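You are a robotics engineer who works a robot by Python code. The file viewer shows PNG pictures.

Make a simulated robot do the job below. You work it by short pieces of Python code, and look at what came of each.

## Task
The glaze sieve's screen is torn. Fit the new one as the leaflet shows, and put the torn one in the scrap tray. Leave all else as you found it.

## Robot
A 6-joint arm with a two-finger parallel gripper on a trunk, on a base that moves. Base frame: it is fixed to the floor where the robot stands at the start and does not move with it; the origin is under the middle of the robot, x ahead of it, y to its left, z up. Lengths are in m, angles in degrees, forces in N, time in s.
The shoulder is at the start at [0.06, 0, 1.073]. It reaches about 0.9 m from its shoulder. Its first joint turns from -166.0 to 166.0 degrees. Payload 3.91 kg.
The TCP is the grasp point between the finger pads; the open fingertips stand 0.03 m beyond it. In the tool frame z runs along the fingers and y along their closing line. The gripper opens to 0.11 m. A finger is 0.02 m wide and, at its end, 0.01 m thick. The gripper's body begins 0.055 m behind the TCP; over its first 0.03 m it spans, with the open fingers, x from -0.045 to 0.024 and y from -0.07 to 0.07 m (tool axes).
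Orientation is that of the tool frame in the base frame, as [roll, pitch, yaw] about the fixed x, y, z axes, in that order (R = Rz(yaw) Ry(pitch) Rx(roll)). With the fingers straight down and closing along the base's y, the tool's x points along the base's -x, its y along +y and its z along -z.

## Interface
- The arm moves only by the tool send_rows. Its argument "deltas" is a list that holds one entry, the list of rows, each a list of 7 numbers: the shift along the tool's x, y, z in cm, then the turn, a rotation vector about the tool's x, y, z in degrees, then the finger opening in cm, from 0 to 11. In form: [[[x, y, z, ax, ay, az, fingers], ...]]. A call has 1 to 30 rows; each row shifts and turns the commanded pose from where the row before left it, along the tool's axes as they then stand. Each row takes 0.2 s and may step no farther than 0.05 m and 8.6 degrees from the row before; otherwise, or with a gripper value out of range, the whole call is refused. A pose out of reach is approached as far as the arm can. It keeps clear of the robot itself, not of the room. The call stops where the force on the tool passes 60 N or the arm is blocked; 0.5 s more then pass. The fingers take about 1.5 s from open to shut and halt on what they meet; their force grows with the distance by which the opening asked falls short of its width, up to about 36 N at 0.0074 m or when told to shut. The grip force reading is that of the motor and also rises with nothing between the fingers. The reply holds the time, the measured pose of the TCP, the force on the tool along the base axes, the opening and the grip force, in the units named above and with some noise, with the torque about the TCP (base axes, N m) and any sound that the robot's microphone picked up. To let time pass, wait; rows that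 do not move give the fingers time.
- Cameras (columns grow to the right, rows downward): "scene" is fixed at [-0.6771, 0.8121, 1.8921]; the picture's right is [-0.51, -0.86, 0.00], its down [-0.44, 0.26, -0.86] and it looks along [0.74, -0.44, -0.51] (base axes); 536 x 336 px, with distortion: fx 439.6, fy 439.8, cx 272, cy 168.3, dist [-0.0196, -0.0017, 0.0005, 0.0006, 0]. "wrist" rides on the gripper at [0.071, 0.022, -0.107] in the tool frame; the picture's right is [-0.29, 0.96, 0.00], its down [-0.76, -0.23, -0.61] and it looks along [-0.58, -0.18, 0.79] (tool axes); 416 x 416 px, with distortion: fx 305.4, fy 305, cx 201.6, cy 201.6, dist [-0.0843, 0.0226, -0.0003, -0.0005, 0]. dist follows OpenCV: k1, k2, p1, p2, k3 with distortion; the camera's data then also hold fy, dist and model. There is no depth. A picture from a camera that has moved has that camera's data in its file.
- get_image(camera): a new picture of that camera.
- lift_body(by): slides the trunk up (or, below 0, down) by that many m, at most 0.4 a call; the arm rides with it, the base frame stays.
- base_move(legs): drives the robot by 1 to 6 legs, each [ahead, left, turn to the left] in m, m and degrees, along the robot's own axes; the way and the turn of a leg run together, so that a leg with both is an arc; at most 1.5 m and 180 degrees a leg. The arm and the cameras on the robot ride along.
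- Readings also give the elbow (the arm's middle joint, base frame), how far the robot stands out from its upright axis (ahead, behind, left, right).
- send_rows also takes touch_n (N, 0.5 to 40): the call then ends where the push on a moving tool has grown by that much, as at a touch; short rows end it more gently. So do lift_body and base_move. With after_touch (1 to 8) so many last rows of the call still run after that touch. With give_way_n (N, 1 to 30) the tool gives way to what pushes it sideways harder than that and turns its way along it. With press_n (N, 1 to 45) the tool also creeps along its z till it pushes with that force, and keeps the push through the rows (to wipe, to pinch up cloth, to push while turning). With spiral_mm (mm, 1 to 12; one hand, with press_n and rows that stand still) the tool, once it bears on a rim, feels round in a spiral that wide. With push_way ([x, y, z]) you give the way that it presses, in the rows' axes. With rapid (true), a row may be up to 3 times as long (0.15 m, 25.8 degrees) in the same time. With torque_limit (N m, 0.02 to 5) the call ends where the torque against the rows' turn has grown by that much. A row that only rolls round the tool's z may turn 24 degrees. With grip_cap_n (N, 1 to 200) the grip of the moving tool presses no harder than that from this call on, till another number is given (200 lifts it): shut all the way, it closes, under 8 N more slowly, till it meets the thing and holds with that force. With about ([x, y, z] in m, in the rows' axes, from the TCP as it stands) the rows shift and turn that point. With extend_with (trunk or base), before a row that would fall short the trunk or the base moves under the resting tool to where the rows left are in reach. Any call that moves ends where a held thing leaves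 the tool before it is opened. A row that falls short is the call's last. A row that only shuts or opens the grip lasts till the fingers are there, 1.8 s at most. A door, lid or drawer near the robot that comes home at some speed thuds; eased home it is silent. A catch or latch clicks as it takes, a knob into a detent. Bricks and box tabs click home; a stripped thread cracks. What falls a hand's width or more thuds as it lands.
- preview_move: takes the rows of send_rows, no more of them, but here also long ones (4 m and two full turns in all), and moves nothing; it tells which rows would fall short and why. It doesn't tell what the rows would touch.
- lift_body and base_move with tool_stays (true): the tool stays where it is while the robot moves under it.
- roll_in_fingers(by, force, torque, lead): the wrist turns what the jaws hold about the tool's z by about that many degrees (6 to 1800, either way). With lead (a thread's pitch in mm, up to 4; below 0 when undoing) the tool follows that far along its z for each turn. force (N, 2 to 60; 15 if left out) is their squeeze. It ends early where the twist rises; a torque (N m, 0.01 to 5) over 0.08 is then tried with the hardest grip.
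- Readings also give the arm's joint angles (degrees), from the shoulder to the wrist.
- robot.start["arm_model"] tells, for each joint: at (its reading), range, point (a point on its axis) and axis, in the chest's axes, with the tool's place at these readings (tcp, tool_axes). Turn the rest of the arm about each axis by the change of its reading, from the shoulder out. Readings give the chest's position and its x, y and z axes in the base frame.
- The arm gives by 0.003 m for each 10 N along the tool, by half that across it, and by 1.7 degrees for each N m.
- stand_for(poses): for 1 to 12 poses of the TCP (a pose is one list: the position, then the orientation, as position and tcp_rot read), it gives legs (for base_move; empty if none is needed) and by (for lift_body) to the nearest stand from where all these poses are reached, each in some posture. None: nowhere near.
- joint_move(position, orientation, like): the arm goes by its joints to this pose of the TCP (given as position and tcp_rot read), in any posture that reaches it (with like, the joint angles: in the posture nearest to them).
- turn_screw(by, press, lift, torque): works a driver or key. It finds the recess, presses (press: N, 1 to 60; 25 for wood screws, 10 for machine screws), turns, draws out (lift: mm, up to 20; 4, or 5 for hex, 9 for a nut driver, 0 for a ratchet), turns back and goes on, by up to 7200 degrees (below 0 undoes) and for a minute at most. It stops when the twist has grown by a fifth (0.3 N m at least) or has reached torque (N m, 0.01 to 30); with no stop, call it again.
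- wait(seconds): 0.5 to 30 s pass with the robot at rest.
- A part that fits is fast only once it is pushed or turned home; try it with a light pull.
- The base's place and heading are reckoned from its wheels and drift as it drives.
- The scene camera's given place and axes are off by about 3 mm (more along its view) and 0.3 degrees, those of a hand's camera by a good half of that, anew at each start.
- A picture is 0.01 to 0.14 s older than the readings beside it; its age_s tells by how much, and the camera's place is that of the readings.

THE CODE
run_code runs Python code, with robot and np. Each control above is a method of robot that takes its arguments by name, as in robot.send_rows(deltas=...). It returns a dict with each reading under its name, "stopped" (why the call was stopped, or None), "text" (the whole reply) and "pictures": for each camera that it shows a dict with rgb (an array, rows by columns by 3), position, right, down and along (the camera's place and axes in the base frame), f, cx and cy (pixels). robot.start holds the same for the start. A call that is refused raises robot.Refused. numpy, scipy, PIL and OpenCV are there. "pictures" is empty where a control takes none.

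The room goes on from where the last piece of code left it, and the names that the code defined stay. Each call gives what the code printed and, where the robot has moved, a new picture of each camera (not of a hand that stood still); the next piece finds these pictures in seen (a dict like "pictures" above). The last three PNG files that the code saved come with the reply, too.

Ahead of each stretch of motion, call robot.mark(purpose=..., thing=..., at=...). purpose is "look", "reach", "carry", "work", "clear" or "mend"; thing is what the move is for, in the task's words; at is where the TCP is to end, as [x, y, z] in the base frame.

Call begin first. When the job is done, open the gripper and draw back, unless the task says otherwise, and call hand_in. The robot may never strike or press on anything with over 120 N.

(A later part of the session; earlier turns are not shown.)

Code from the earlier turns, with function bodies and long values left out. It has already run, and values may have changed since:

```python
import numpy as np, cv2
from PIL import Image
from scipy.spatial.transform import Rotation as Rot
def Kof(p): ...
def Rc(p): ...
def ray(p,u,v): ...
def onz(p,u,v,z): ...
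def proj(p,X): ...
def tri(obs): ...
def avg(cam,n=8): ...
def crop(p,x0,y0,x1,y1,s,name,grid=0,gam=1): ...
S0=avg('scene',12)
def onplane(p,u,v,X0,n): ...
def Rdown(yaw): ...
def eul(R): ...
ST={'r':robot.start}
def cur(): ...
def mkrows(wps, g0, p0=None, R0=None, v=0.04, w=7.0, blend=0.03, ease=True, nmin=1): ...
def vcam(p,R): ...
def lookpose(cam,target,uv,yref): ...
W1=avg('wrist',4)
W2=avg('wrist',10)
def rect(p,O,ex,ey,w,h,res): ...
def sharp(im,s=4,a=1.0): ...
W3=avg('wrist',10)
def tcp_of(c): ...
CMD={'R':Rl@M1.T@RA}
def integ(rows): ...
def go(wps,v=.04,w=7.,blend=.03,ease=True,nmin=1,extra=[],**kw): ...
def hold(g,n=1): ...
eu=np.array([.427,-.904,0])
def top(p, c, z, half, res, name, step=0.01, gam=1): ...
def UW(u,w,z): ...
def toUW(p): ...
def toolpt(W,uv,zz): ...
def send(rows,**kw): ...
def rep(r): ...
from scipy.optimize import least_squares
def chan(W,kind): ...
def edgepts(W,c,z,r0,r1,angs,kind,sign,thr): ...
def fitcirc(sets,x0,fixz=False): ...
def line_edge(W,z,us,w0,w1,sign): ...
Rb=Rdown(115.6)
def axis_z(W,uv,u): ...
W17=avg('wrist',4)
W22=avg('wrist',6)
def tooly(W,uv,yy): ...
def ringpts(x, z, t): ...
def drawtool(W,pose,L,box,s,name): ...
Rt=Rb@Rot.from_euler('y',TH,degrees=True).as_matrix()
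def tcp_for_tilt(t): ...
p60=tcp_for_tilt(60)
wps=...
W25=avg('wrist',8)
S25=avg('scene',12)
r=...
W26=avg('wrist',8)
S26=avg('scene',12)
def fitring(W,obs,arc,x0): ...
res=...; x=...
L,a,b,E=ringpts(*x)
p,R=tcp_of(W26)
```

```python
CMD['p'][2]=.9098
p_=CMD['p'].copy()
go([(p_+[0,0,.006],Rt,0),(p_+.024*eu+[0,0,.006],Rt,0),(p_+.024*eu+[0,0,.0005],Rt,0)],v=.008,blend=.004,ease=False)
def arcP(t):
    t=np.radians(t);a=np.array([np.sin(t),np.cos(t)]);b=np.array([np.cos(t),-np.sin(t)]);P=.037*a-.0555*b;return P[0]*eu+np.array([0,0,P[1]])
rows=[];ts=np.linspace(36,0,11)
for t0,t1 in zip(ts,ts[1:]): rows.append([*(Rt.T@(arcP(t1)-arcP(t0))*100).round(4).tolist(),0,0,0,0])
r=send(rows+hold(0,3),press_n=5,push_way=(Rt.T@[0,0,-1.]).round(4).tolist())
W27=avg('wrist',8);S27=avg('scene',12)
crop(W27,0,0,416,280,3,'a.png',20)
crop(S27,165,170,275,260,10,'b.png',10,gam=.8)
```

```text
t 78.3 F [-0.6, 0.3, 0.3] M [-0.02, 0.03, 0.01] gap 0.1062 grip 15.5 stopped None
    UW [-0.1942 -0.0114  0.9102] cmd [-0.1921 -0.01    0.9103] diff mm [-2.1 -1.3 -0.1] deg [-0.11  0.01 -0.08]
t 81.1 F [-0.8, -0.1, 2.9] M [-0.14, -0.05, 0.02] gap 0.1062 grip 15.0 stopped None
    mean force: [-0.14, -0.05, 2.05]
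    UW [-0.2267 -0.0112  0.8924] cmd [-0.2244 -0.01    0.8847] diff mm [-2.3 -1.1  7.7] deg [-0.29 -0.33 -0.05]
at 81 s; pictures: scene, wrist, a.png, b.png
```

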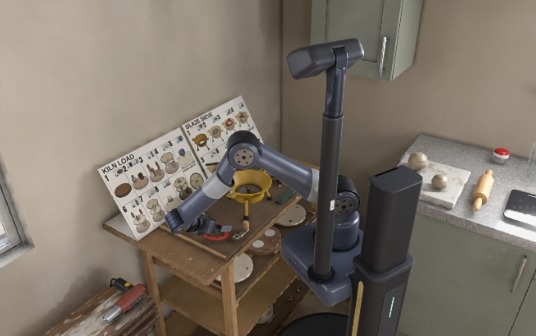

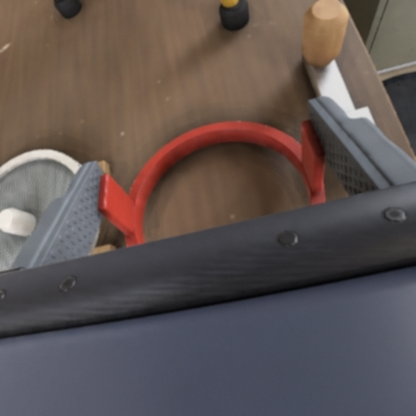

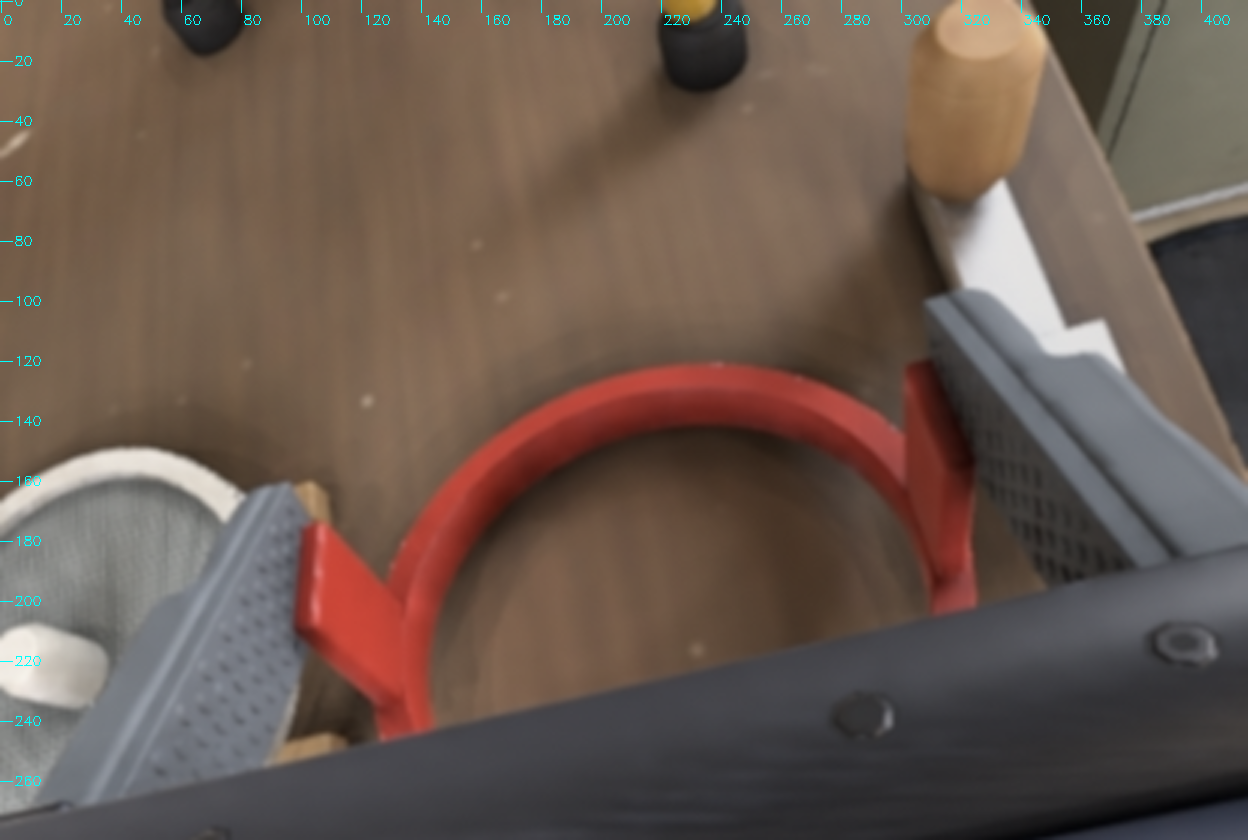

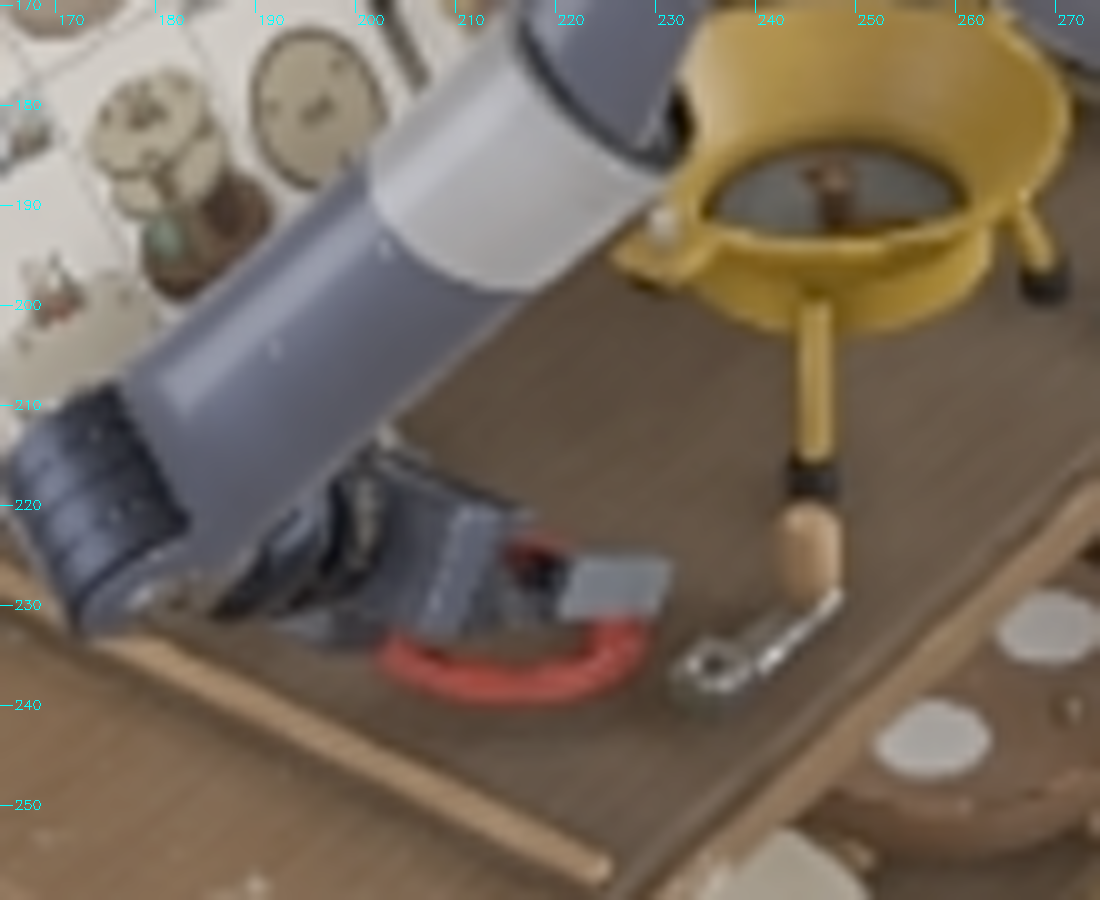

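```python
x,res=fitring(W27,[((-1,.0532,-1),(98.5,210)),((-1,.0492,1),(109,174)),((1,.0492,1),(301.5,122)),((1,.0532,-1),(324,153))],[(200,125.5),(240,121),(165,145),(280,131)],[.0,.02,66])
print(x,res)
L,a,b,E=ringpts(*x)
p,R=tcp_of(W27);Bp=toUW(p+R@(E-.04*a+.0555*b));Fp=toUW(p+R@(E-.04*a-.0555*b));print('B',Bp,'far edge',Fp,'tcp',toUW(p))
CMD['p'][2]=.8915
drop=(Fp[2]-Bp[2])/2;print(drop)
if 0<drop<.016:
    q=CMD['p']+[0,0,-drop-.001]-.65*drop*eu
    go([(q,Rt,0)],v=.002,ease=False,touch_n=9,extra=hold(0,2))
    W28=avg('wrist',8);S28=avg('scene',12)
    crop(W28,0,0,416,280,3,'a.png',20)
    crop(S28,165,170,275,260,10,'b.png',10,gam=.8)
```

```text
[ 0.0009  0.0162 66.3044] [ 0.9  0.  -0.7 -0.7 -0.  -0.9  0.5  0.9  0.6  0.6  0.2  0.1]
B [-0.1654 -0.0108  0.8355] far edge [-0.2744 -0.0111  0.8568] tcp [-0.2261 -0.011   0.8939]
0.0106082127465148
t 83.1 F [-0.1, 0.4, 3.3] M [-0.18, -0.05, 0.0] gap 0.1064 grip 14.4 stopped None
    mean force: [-0.1, 0.26, 2.9]
    UW [-0.2343 -0.0113  0.8828] cmd [-0.2313 -0.01    0.8799] diff mm [-3.  -1.3  2.9] deg [-0.31 -0.27 -0.14]
at 83 s; pictures: scene, wrist, a.png, b.png
```

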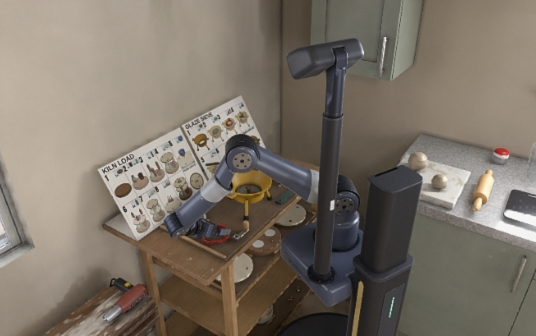

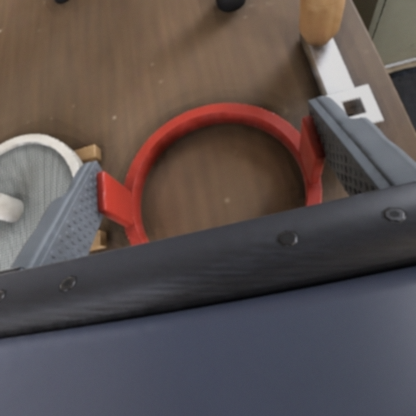

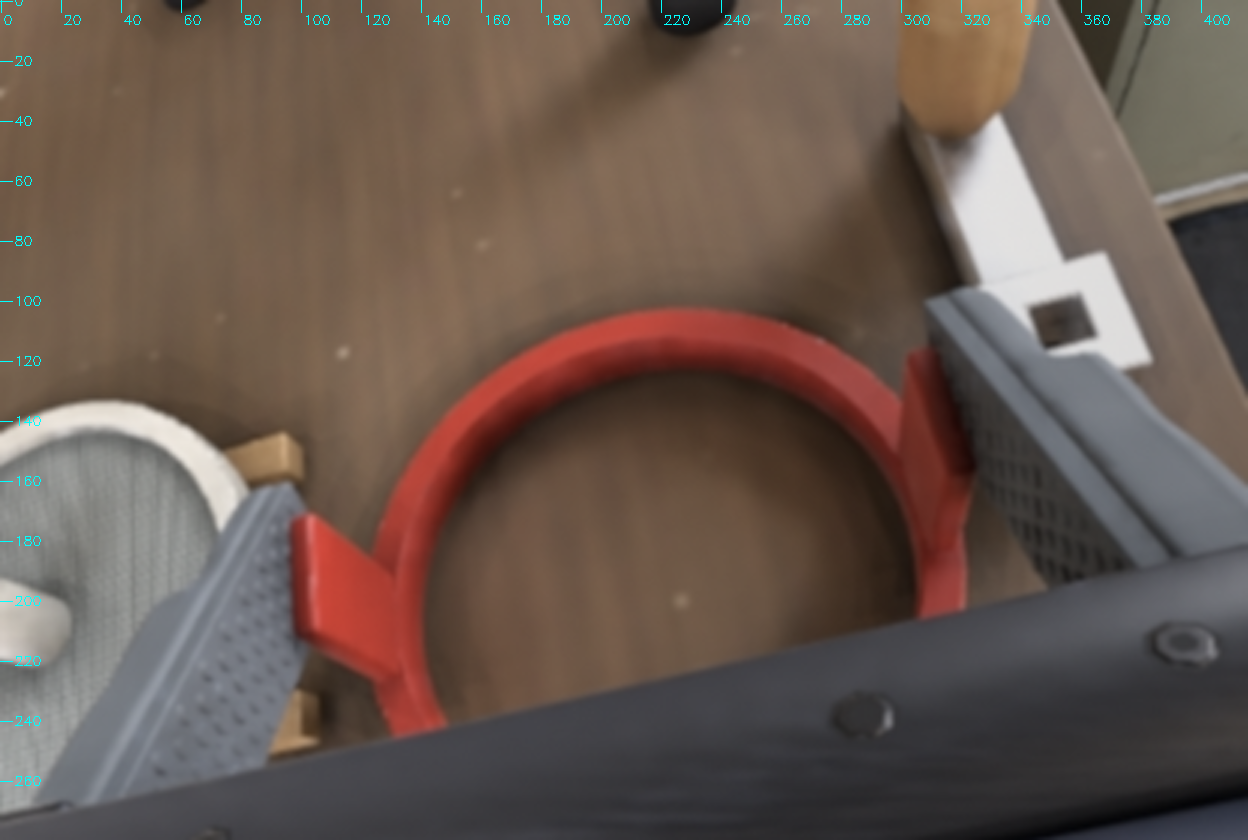

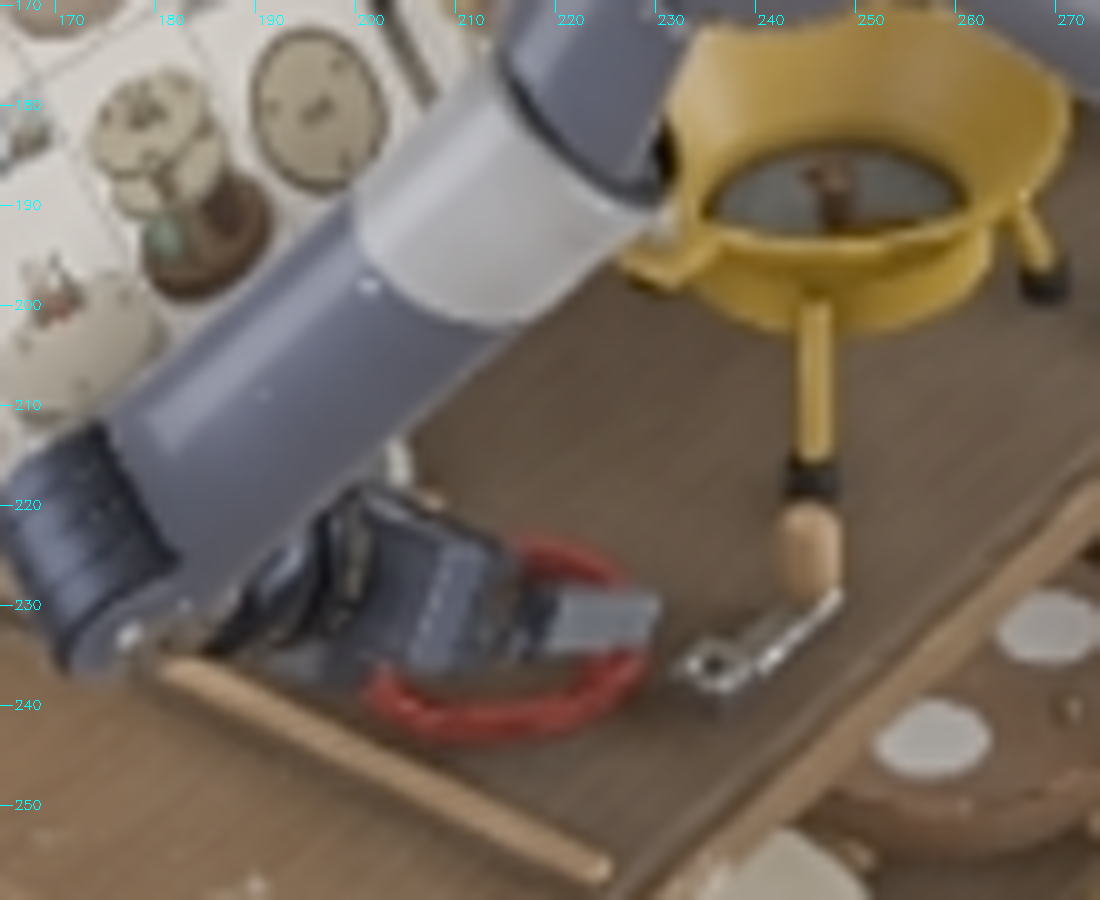

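```python
robot.mark(purpose='clear',thing='ring',at=UW(-.225,-.01,.965).tolist())
send(hold(11,1))
W29=avg('wrist',6)
go([(CMD['p']+[0,0,.035],Rt,11),(UW(-.222,-.01,.97),Rb@Rot.from_euler('y',32,degrees=True).as_matrix(),11)],v=.022,w=6,blend=.015)
W30=avg('wrist',8);S30=avg('scene',8)
crop(W30,0,0,416,280,3,'a.png',20)
crop(S30,165,170,275,260,10,'b.png',10,gam=.8)
```

```text
t 83.9 F [-0.7, -0.2, 0.9] M [0.01, -0.02, -0.04] gap 0.1098 grip 0.1 stopped None
    mean force: [0.02, 0.13, 0.87]
    UW [-0.2341 -0.0102  0.8806] cmd [-0.2313 -0.01    0.8799] diff mm [-2.8 -0.2  0.7] deg [ 0.02  0.2  -0.05]
t 85.8 F [0.2, -0.9, 0.0] M [0.0, -0.03, 0.02] gap 0.1098 grip 0.1 stopped None
    UW [-0.224  -0.0109  0.9705] cmd [-0.222 -0.01   0.97 ] diff mm [-2.  -0.9  0.5] deg [-0.  -0.   0.2]
at 86 s; pictures: scene, wrist, a.png, b.png
```

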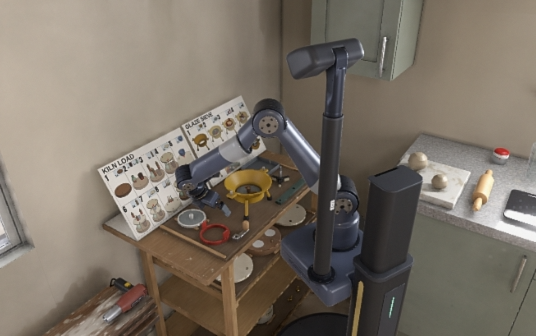

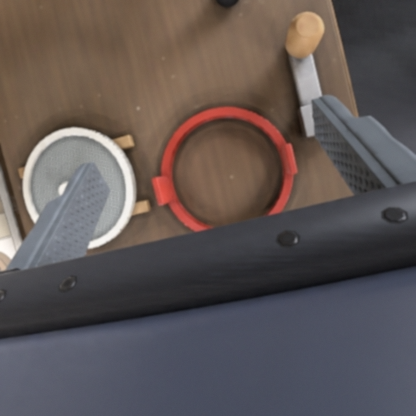

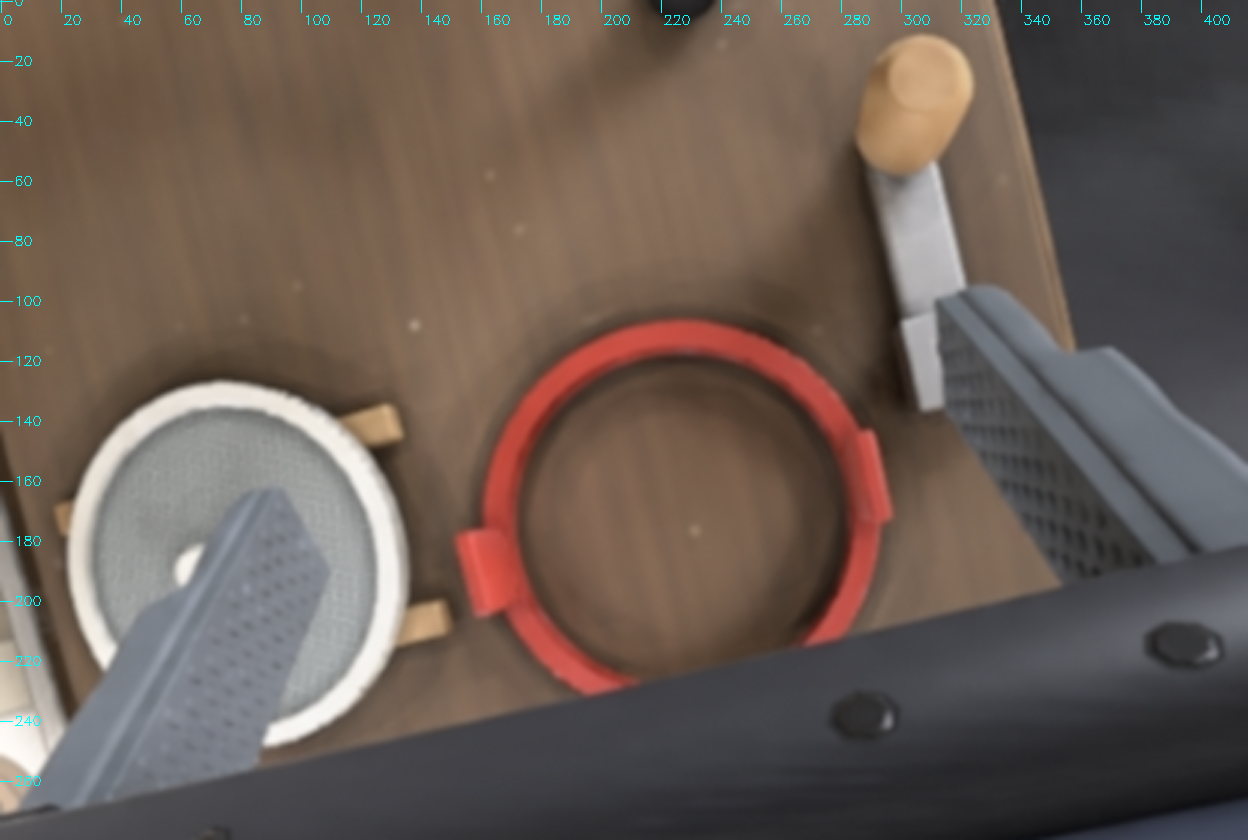

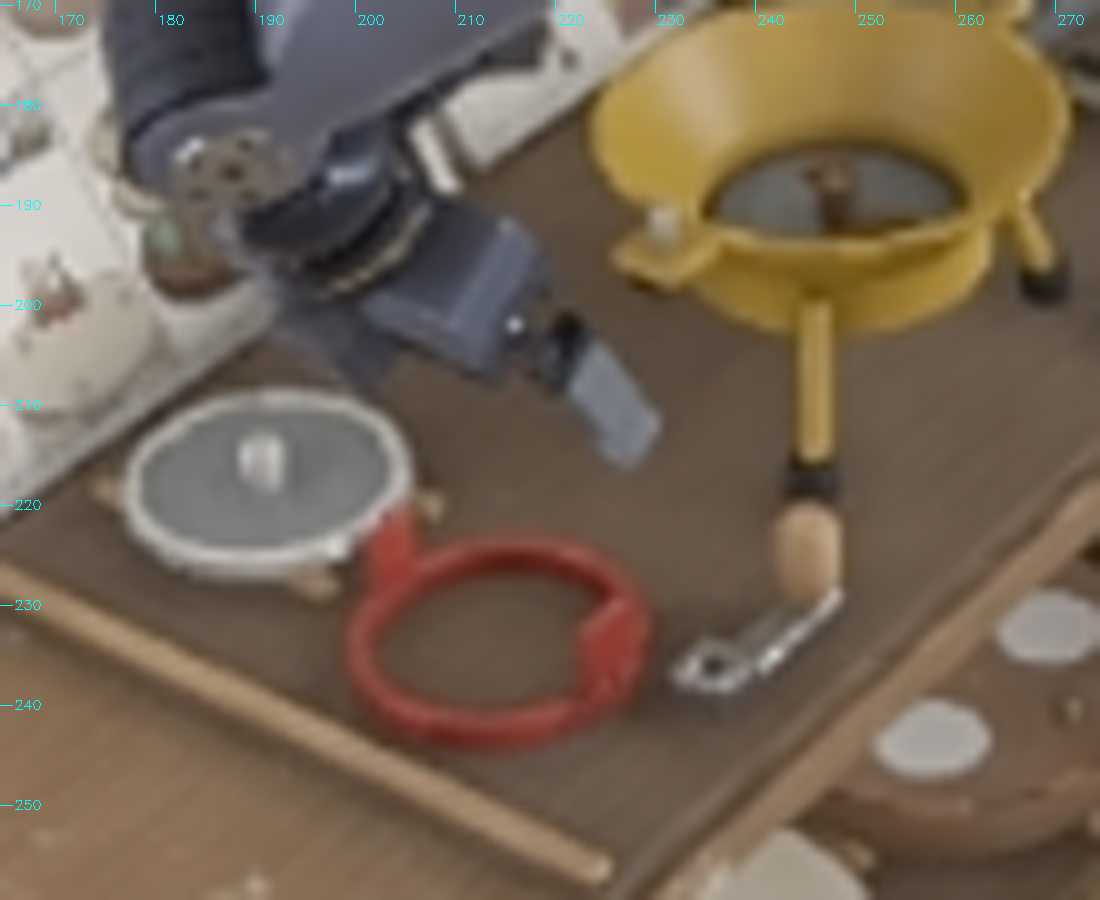

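```python
pSc=UW(.0062,0,.9290)
robot.mark(purpose='reach',thing='torn screen',at=pSc.tolist())
go([(UW(-.20,-.009,1.035),Rb@Rot.from_euler('y',20,degrees=True).as_matrix(),9),(UW(.0062,0,1.03),Rb,3.2),(pSc+[0,0,.026],Rb,3.)],v=.033,blend=.045,extra=hold(3,1))
W31=avg('wrist',8);print(toUW(tcp_of(W31)[0]))
crop(W31,70,0,330,230,5,'a.png',10,gam=.8)
_=top(W31,UW(.007,-.001,0),.9,.065,.00012,'b.png',step=.005,gam=.8)
```

```text
t 88.8 F [-0.2, -0.1, 0.0] M [0.02, -0.06, 0.0] gap 0.0516 grip 0.1 stopped None
    UW [ 0.0044 -0.002   0.9566] cmd [ 0.0062 -0.      0.955 ] diff mm [-1.8 -2.   1.6] deg [0.18 0.09 0.2 ]
[ 0.0041 -0.0015  0.9559]
at 90 s; pictures: scene, wrist, a.png, b.png
```

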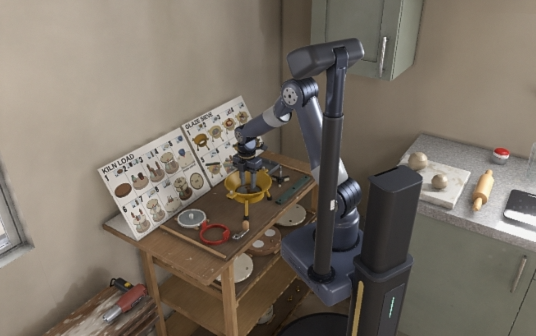

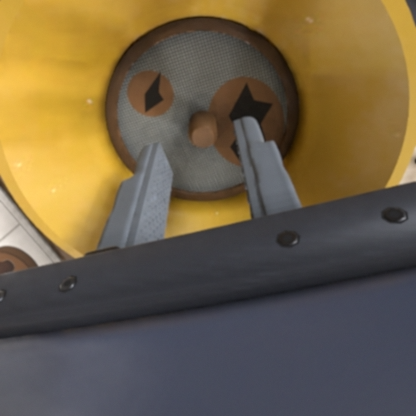

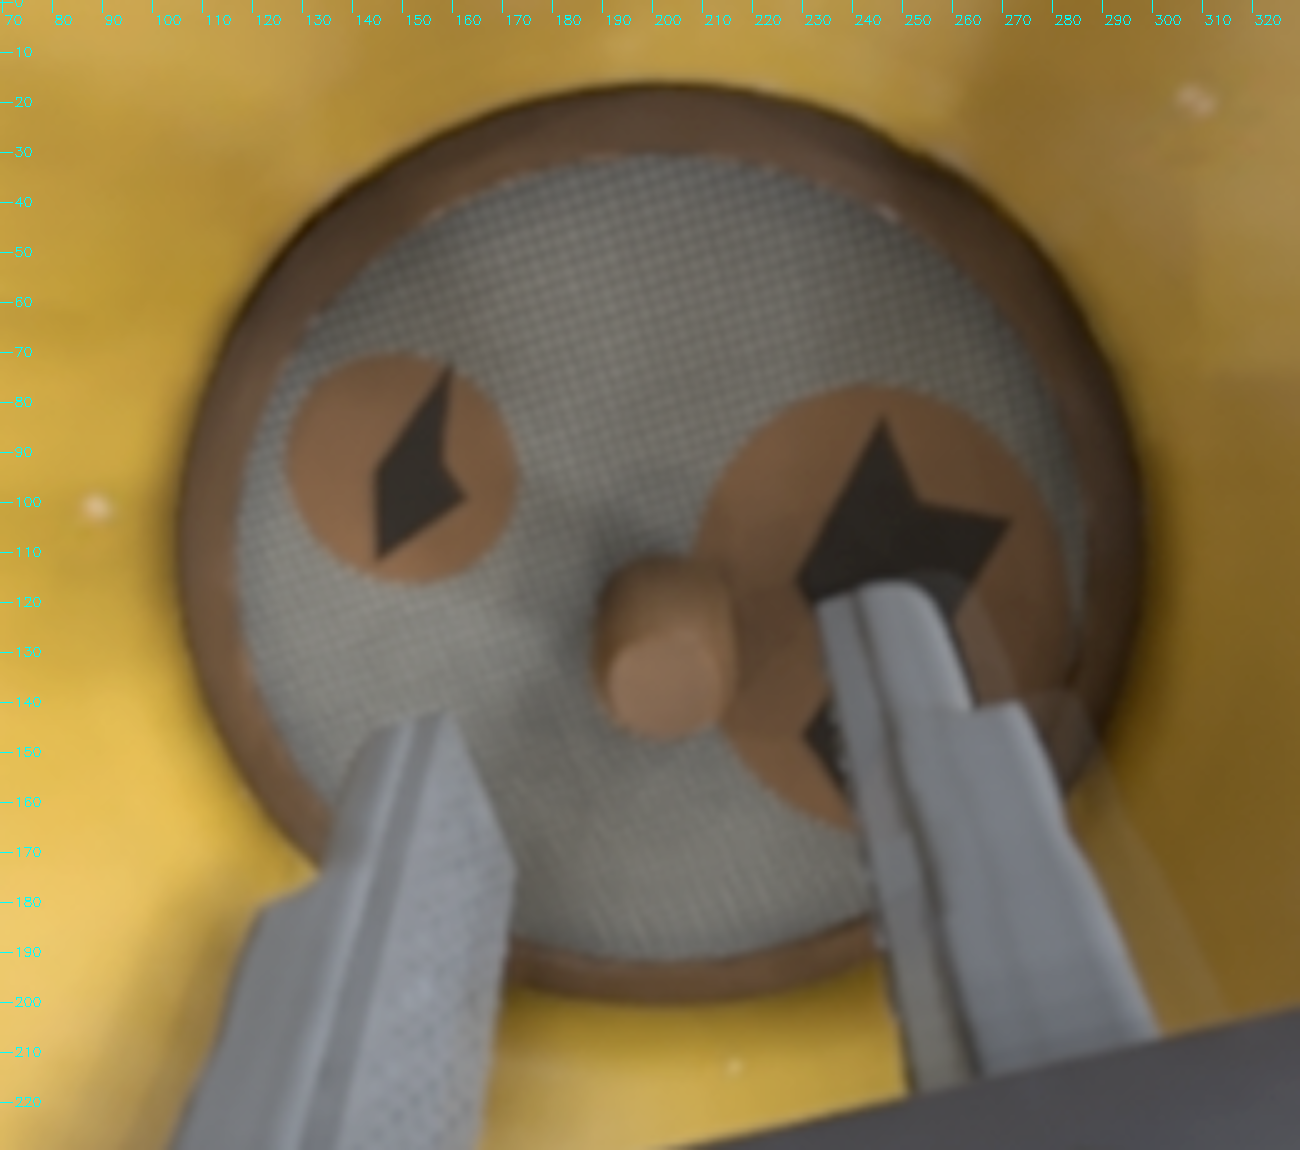

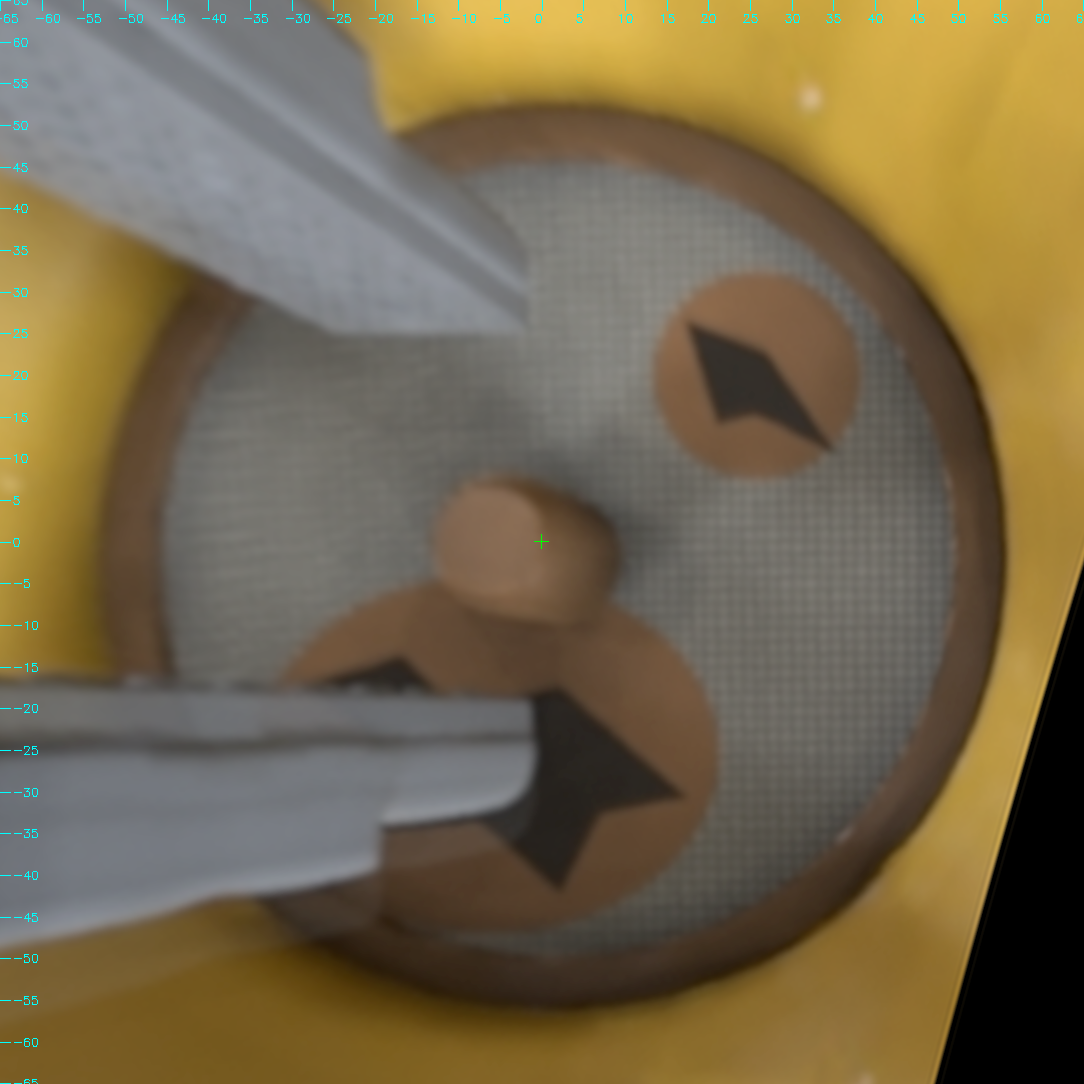

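```python
pSc=UW(.0071,-.0008,.9288)
r=go([(pSc+[0,0,.015],Rb,3),(pSc,Rb,2.6)],v=.005,blend=.004,ease=False,touch_n=4,grip_cap_n=28)
if not r['stopped']:
    r=send(hold(0,1))
    W32=avg('wrist',8);print(toUW(tcp_of(W32)[0]))
    crop(W32,70,0,330,240,4,'a.png',10,gam=.8)
    if .011<r['finger_gap']<.019:
        robot.mark(purpose='carry',thing='torn screen',at=(pSc+[0,0,.06]).tolist())
        go([(pSc+[0,0,.06],Rb,0)],v=.010)
        W33=avg('wrist',8);S33=avg('scene',8)
        crop(W33,70,0,330,240,4,'b.png',10,gam=.8)
        crop(S33,215,135,295,225,10,'c.png',10)
```

```text
t 91.2 F [-0.2, -0.1, 0.1] M [-0.01, 0.0, 0.01] gap 0.0254 grip 0.0 stopped None
    UW [ 0.0069 -0.0017  0.9299] cmd [ 0.0071 -0.0008  0.9288] diff mm [-0.2 -0.9  1.1] deg [0.09 0.27 0.2 ]
t 92.1 F [-1.4, -0.6, 1.6] M [0.03, -0.03, 0.01] gap 0.0147 grip 25.9 stopped None
    mean force: [-0.1, -0.04, 0.88]
    UW [ 0.0062 -0.0024  0.9303] cmd [ 0.0071 -0.0008  0.9288] diff mm [-0.9 -1.6  1.5] deg [0.09 0.27 0.2 ]
[ 0.0072 -0.0013  0.9301]
t 94.0 F [-1.3, -0.4, -0.4] M [0.01, 0.03, 0.0] gap 0.0147 grip 26.3 stopped None
    UW [ 0.0039 -0.0023  0.9887] cmd [ 0.0071 -0.0008  0.9888] diff mm [-3.2 -1.5 -0.1] deg [-0.04  0.31  0.2 ]
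at 94 s; pictures: scene, wrist, a.png, b.png, c.png
```

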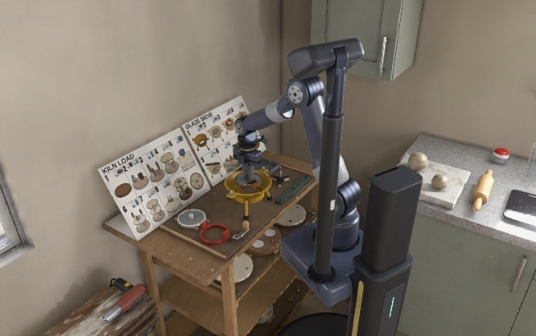

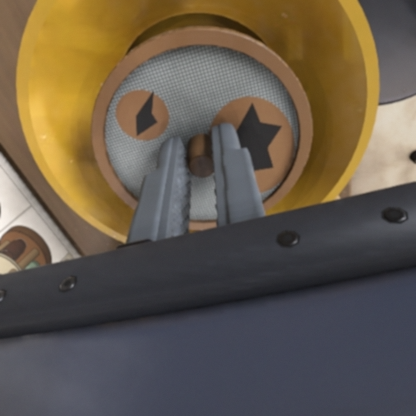

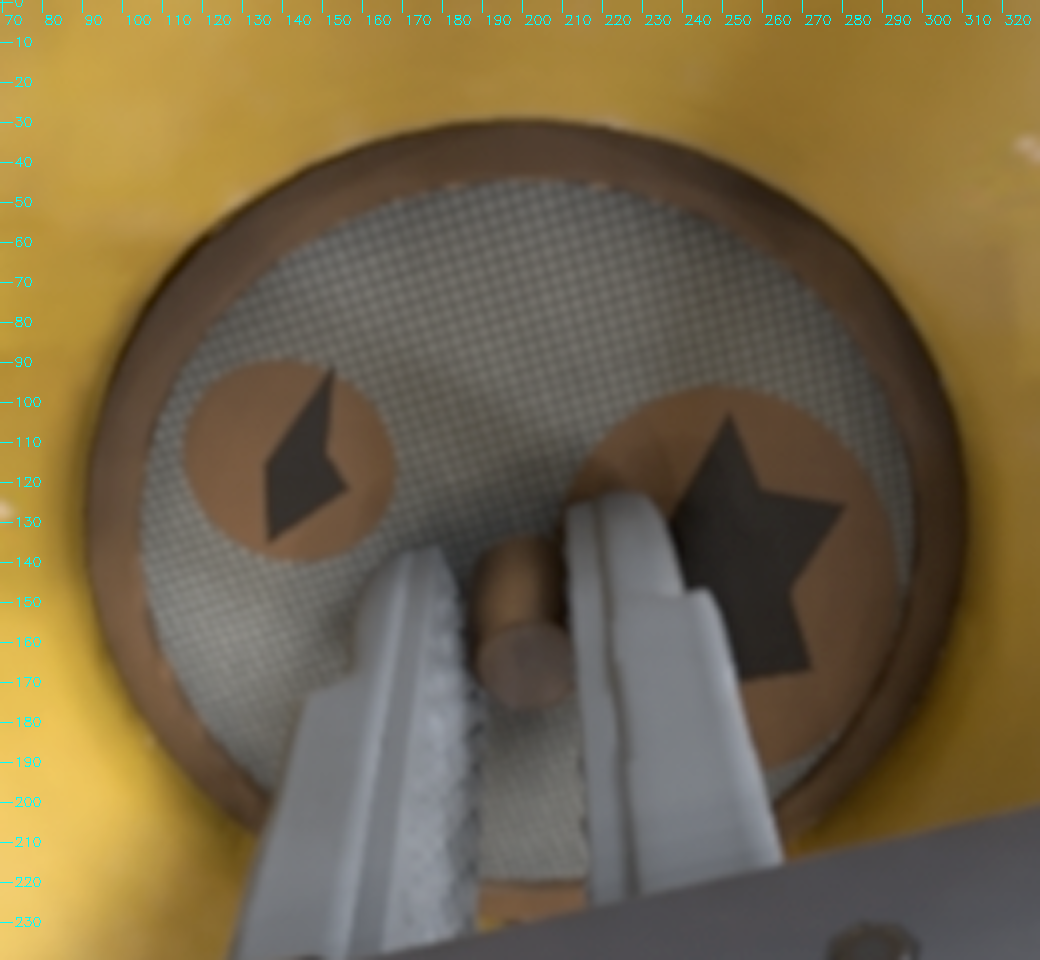

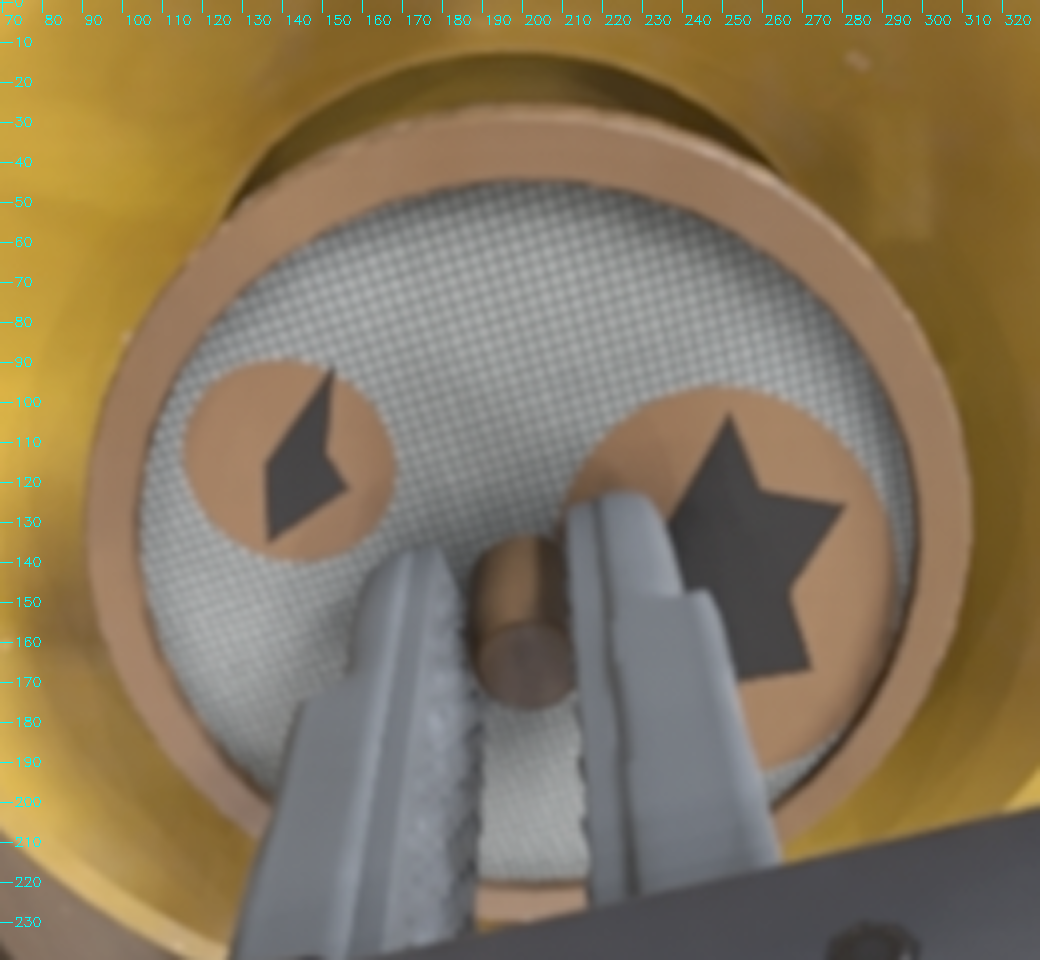

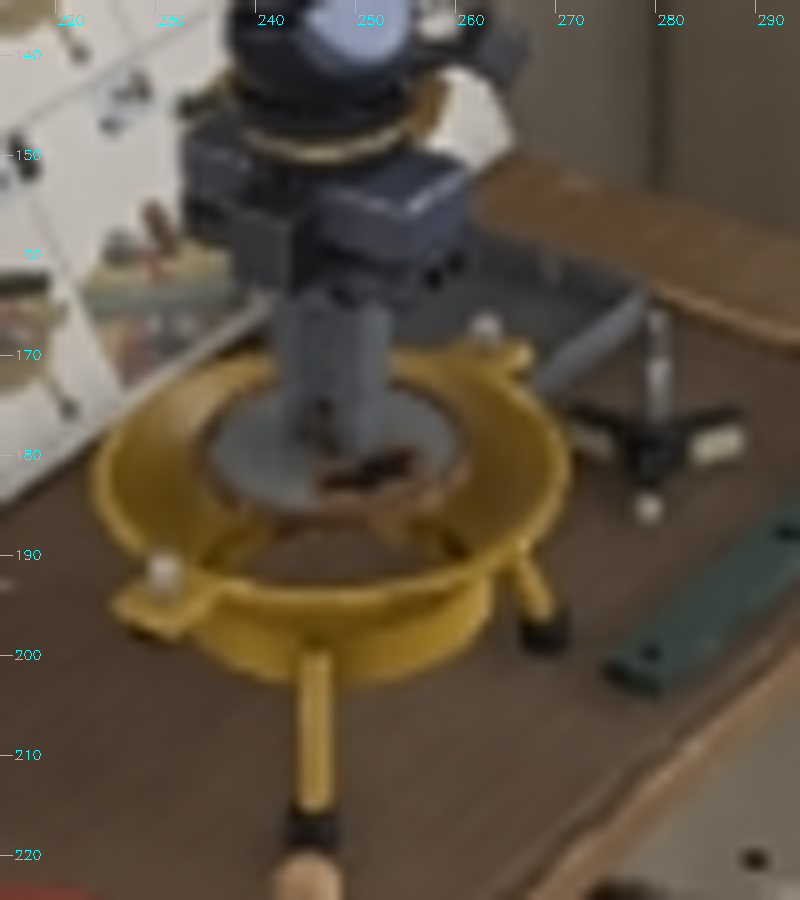

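```python
ims=[top(W,UW(.245,.125,0),.852,.13,.0005,None,step=.02) for W in (W17,W1,W2,W3,S33,S0)]
Image.fromarray(np.vstack([np.hstack(ims[:3]),np.hstack(ims[3:])])).save('a.png')
```

```text
at 94 s; pictures: a.png
```

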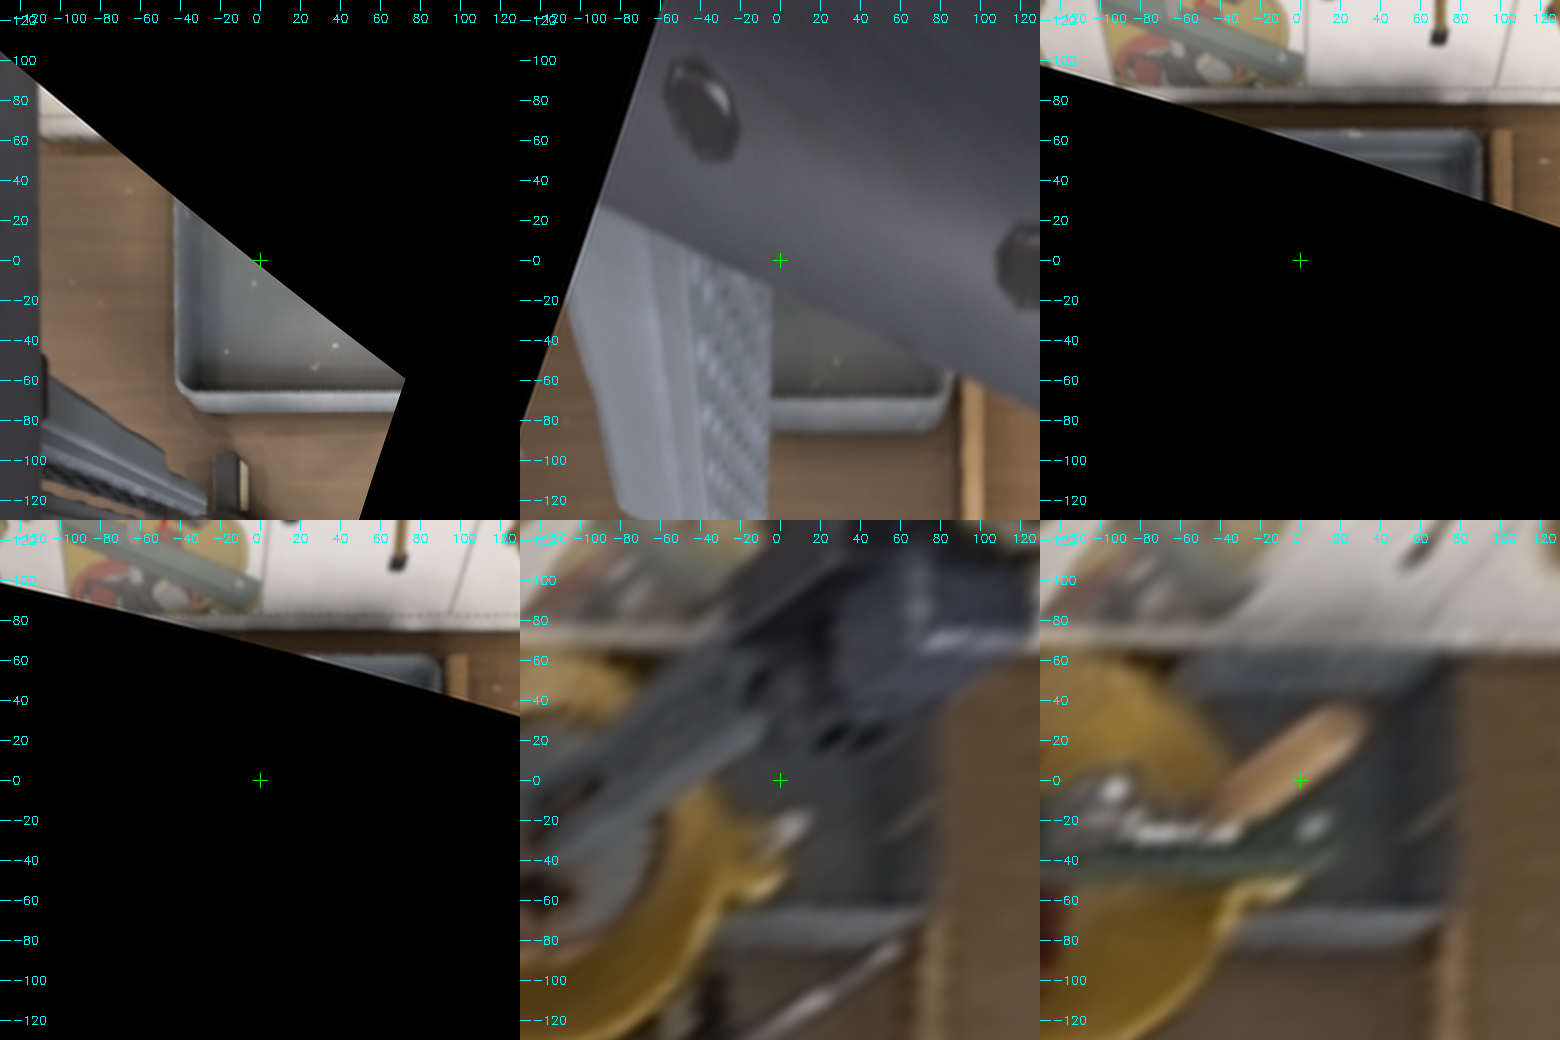

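```python
pT=UW(.2695,.1255,.872)
robot.mark(purpose='carry',thing='torn screen',at=pT.tolist())
wps=[(UW(.02,.005,1.025),Rb,0),(UW(.2695,.1255,1.02),Rb,0),(pT+[0,0,.03],Rb,0)]
print(robot.preview_move(deltas=[mkrows(wps,0,CMD['p'],CMD['R'])])['text'])
go(wps,v=.033,blend=.05)
W34=avg('wrist',8)
crop(W34,0,0,416,270,3,'a.png',20)
_=top(W34,UW(.269,.1245,0),.852,.09,.0002,'b.png',step=.01)
p,R=tcp_of(W34);print(toUW(p))
```

```text
every row is in reach
t 98.1 F [-0.2, 0.5, -0.6] M [0.0, 0.0, -0.02] gap 0.0147 grip 25.5 stopped None
    UW [0.266  0.1259 0.9024] cmd [0.2695 0.1255 0.902 ] diff mm [-3.5  0.4  0.4] deg [0.05 0.36 0.2 ]
[0.2671 0.1252 0.9029]
at 98 s; pictures: scene, wrist, a.png, b.png
```

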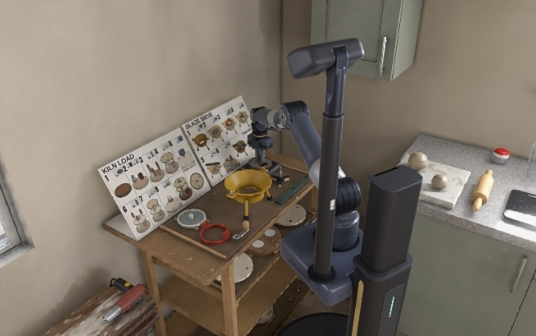

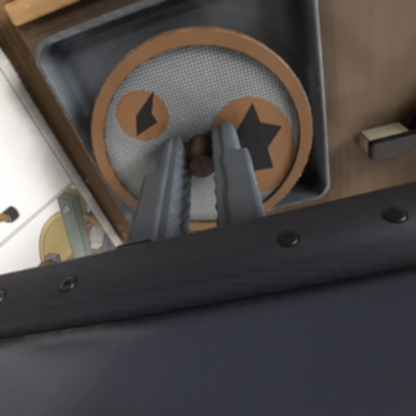

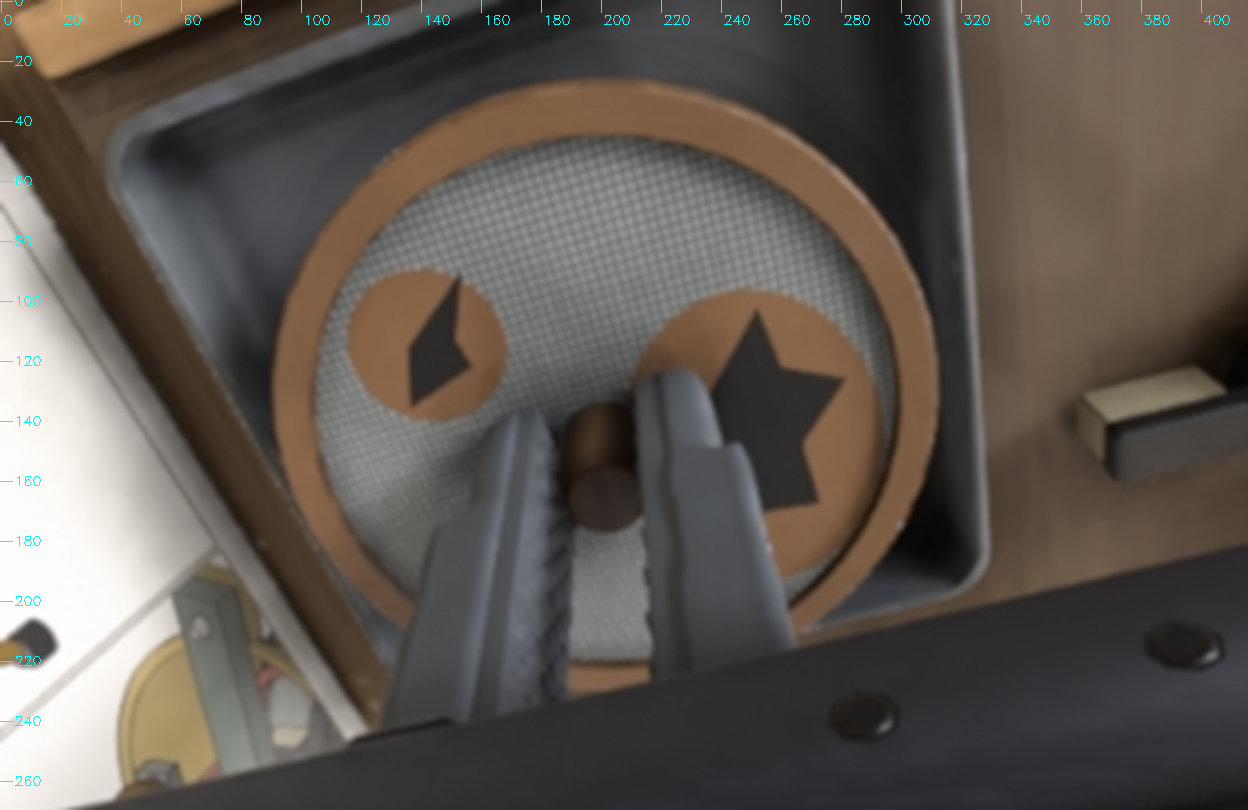

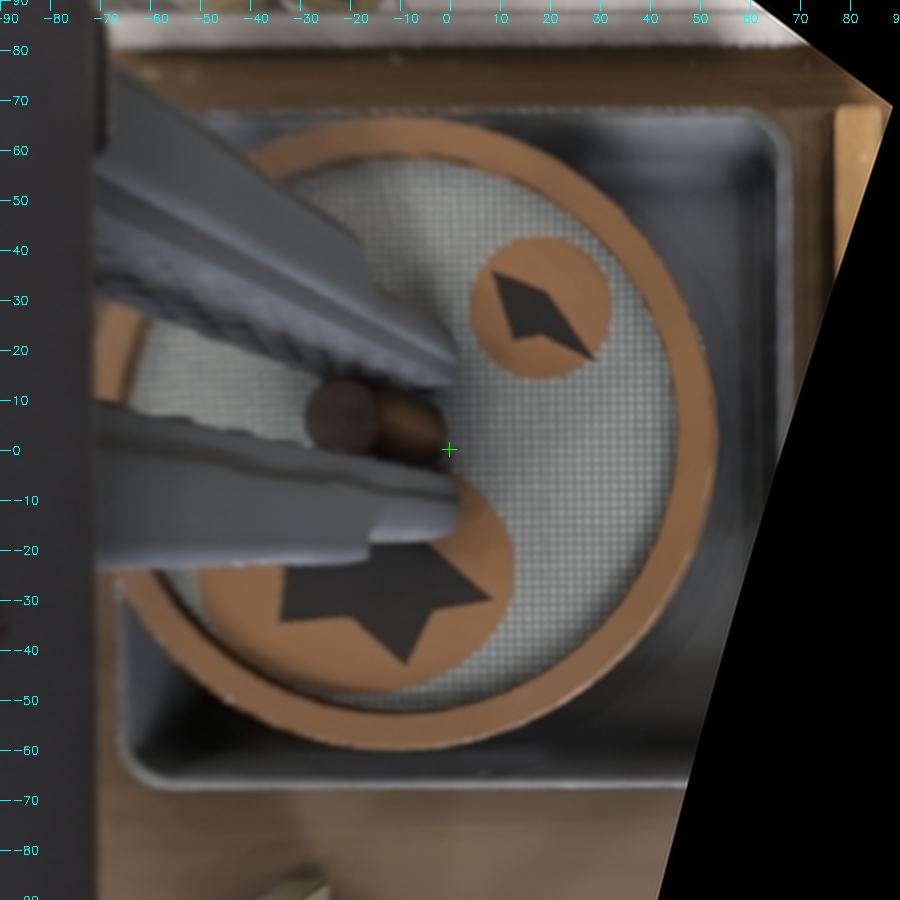

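```python
pT=UW(.2715,.1255,.872)
r=go([(pT+[0,0,.02],Rb,0),(pT+[0,0,-.008],Rb,0)],v=.003,blend=.003,ease=False,touch_n=3)
W35=avg('wrist',6)
crop(W35,0,0,416,270,3,'a.png',20)
# the new screen, from the pictures taken while the ring was set down
sets=[]
for W in (W30,W28,W27,W22,W26):
    P=edgepts(W,(-.21,.122),.849,.048,.064,list(range(0,360,4)),'gray',-1,25);sets.append((W,P));print(len(P))
print(fitcirc([s for s in sets if len(s[1])],[-.21,.122,.0555,.849]))
ims=[top(W,UW(-.21,.122,0),.849,.075,.0003,None,step=.01) for W in (W30,W28,W27)]
Image.fromarray(np.hstack(ims)).save('b.png')
```

```text
t 100.9 F [-0.4, 0.0, -0.3] M [-0.01, 0.0, 0.0] gap 0.0147 grip 26.4 stopped stopped in row 12: the force on the tool changed by as much as was asked; the commanded pose now lies on the row's line, as far along as the tool got
    UW [0.2692 0.1246 0.8739] cmd [0.2715 0.1255 0.8739] diff mm [-2.3 -0.9  0. ] deg [0.05 0.36 0.2 ]
71
30
37
17
38
(array([-0.2049,  0.1244,  0.0583,  0.8462]), np.float64(0.001200913310465214), 193)
at 101 s; pictures: scene, wrist, a.png, b.png
```

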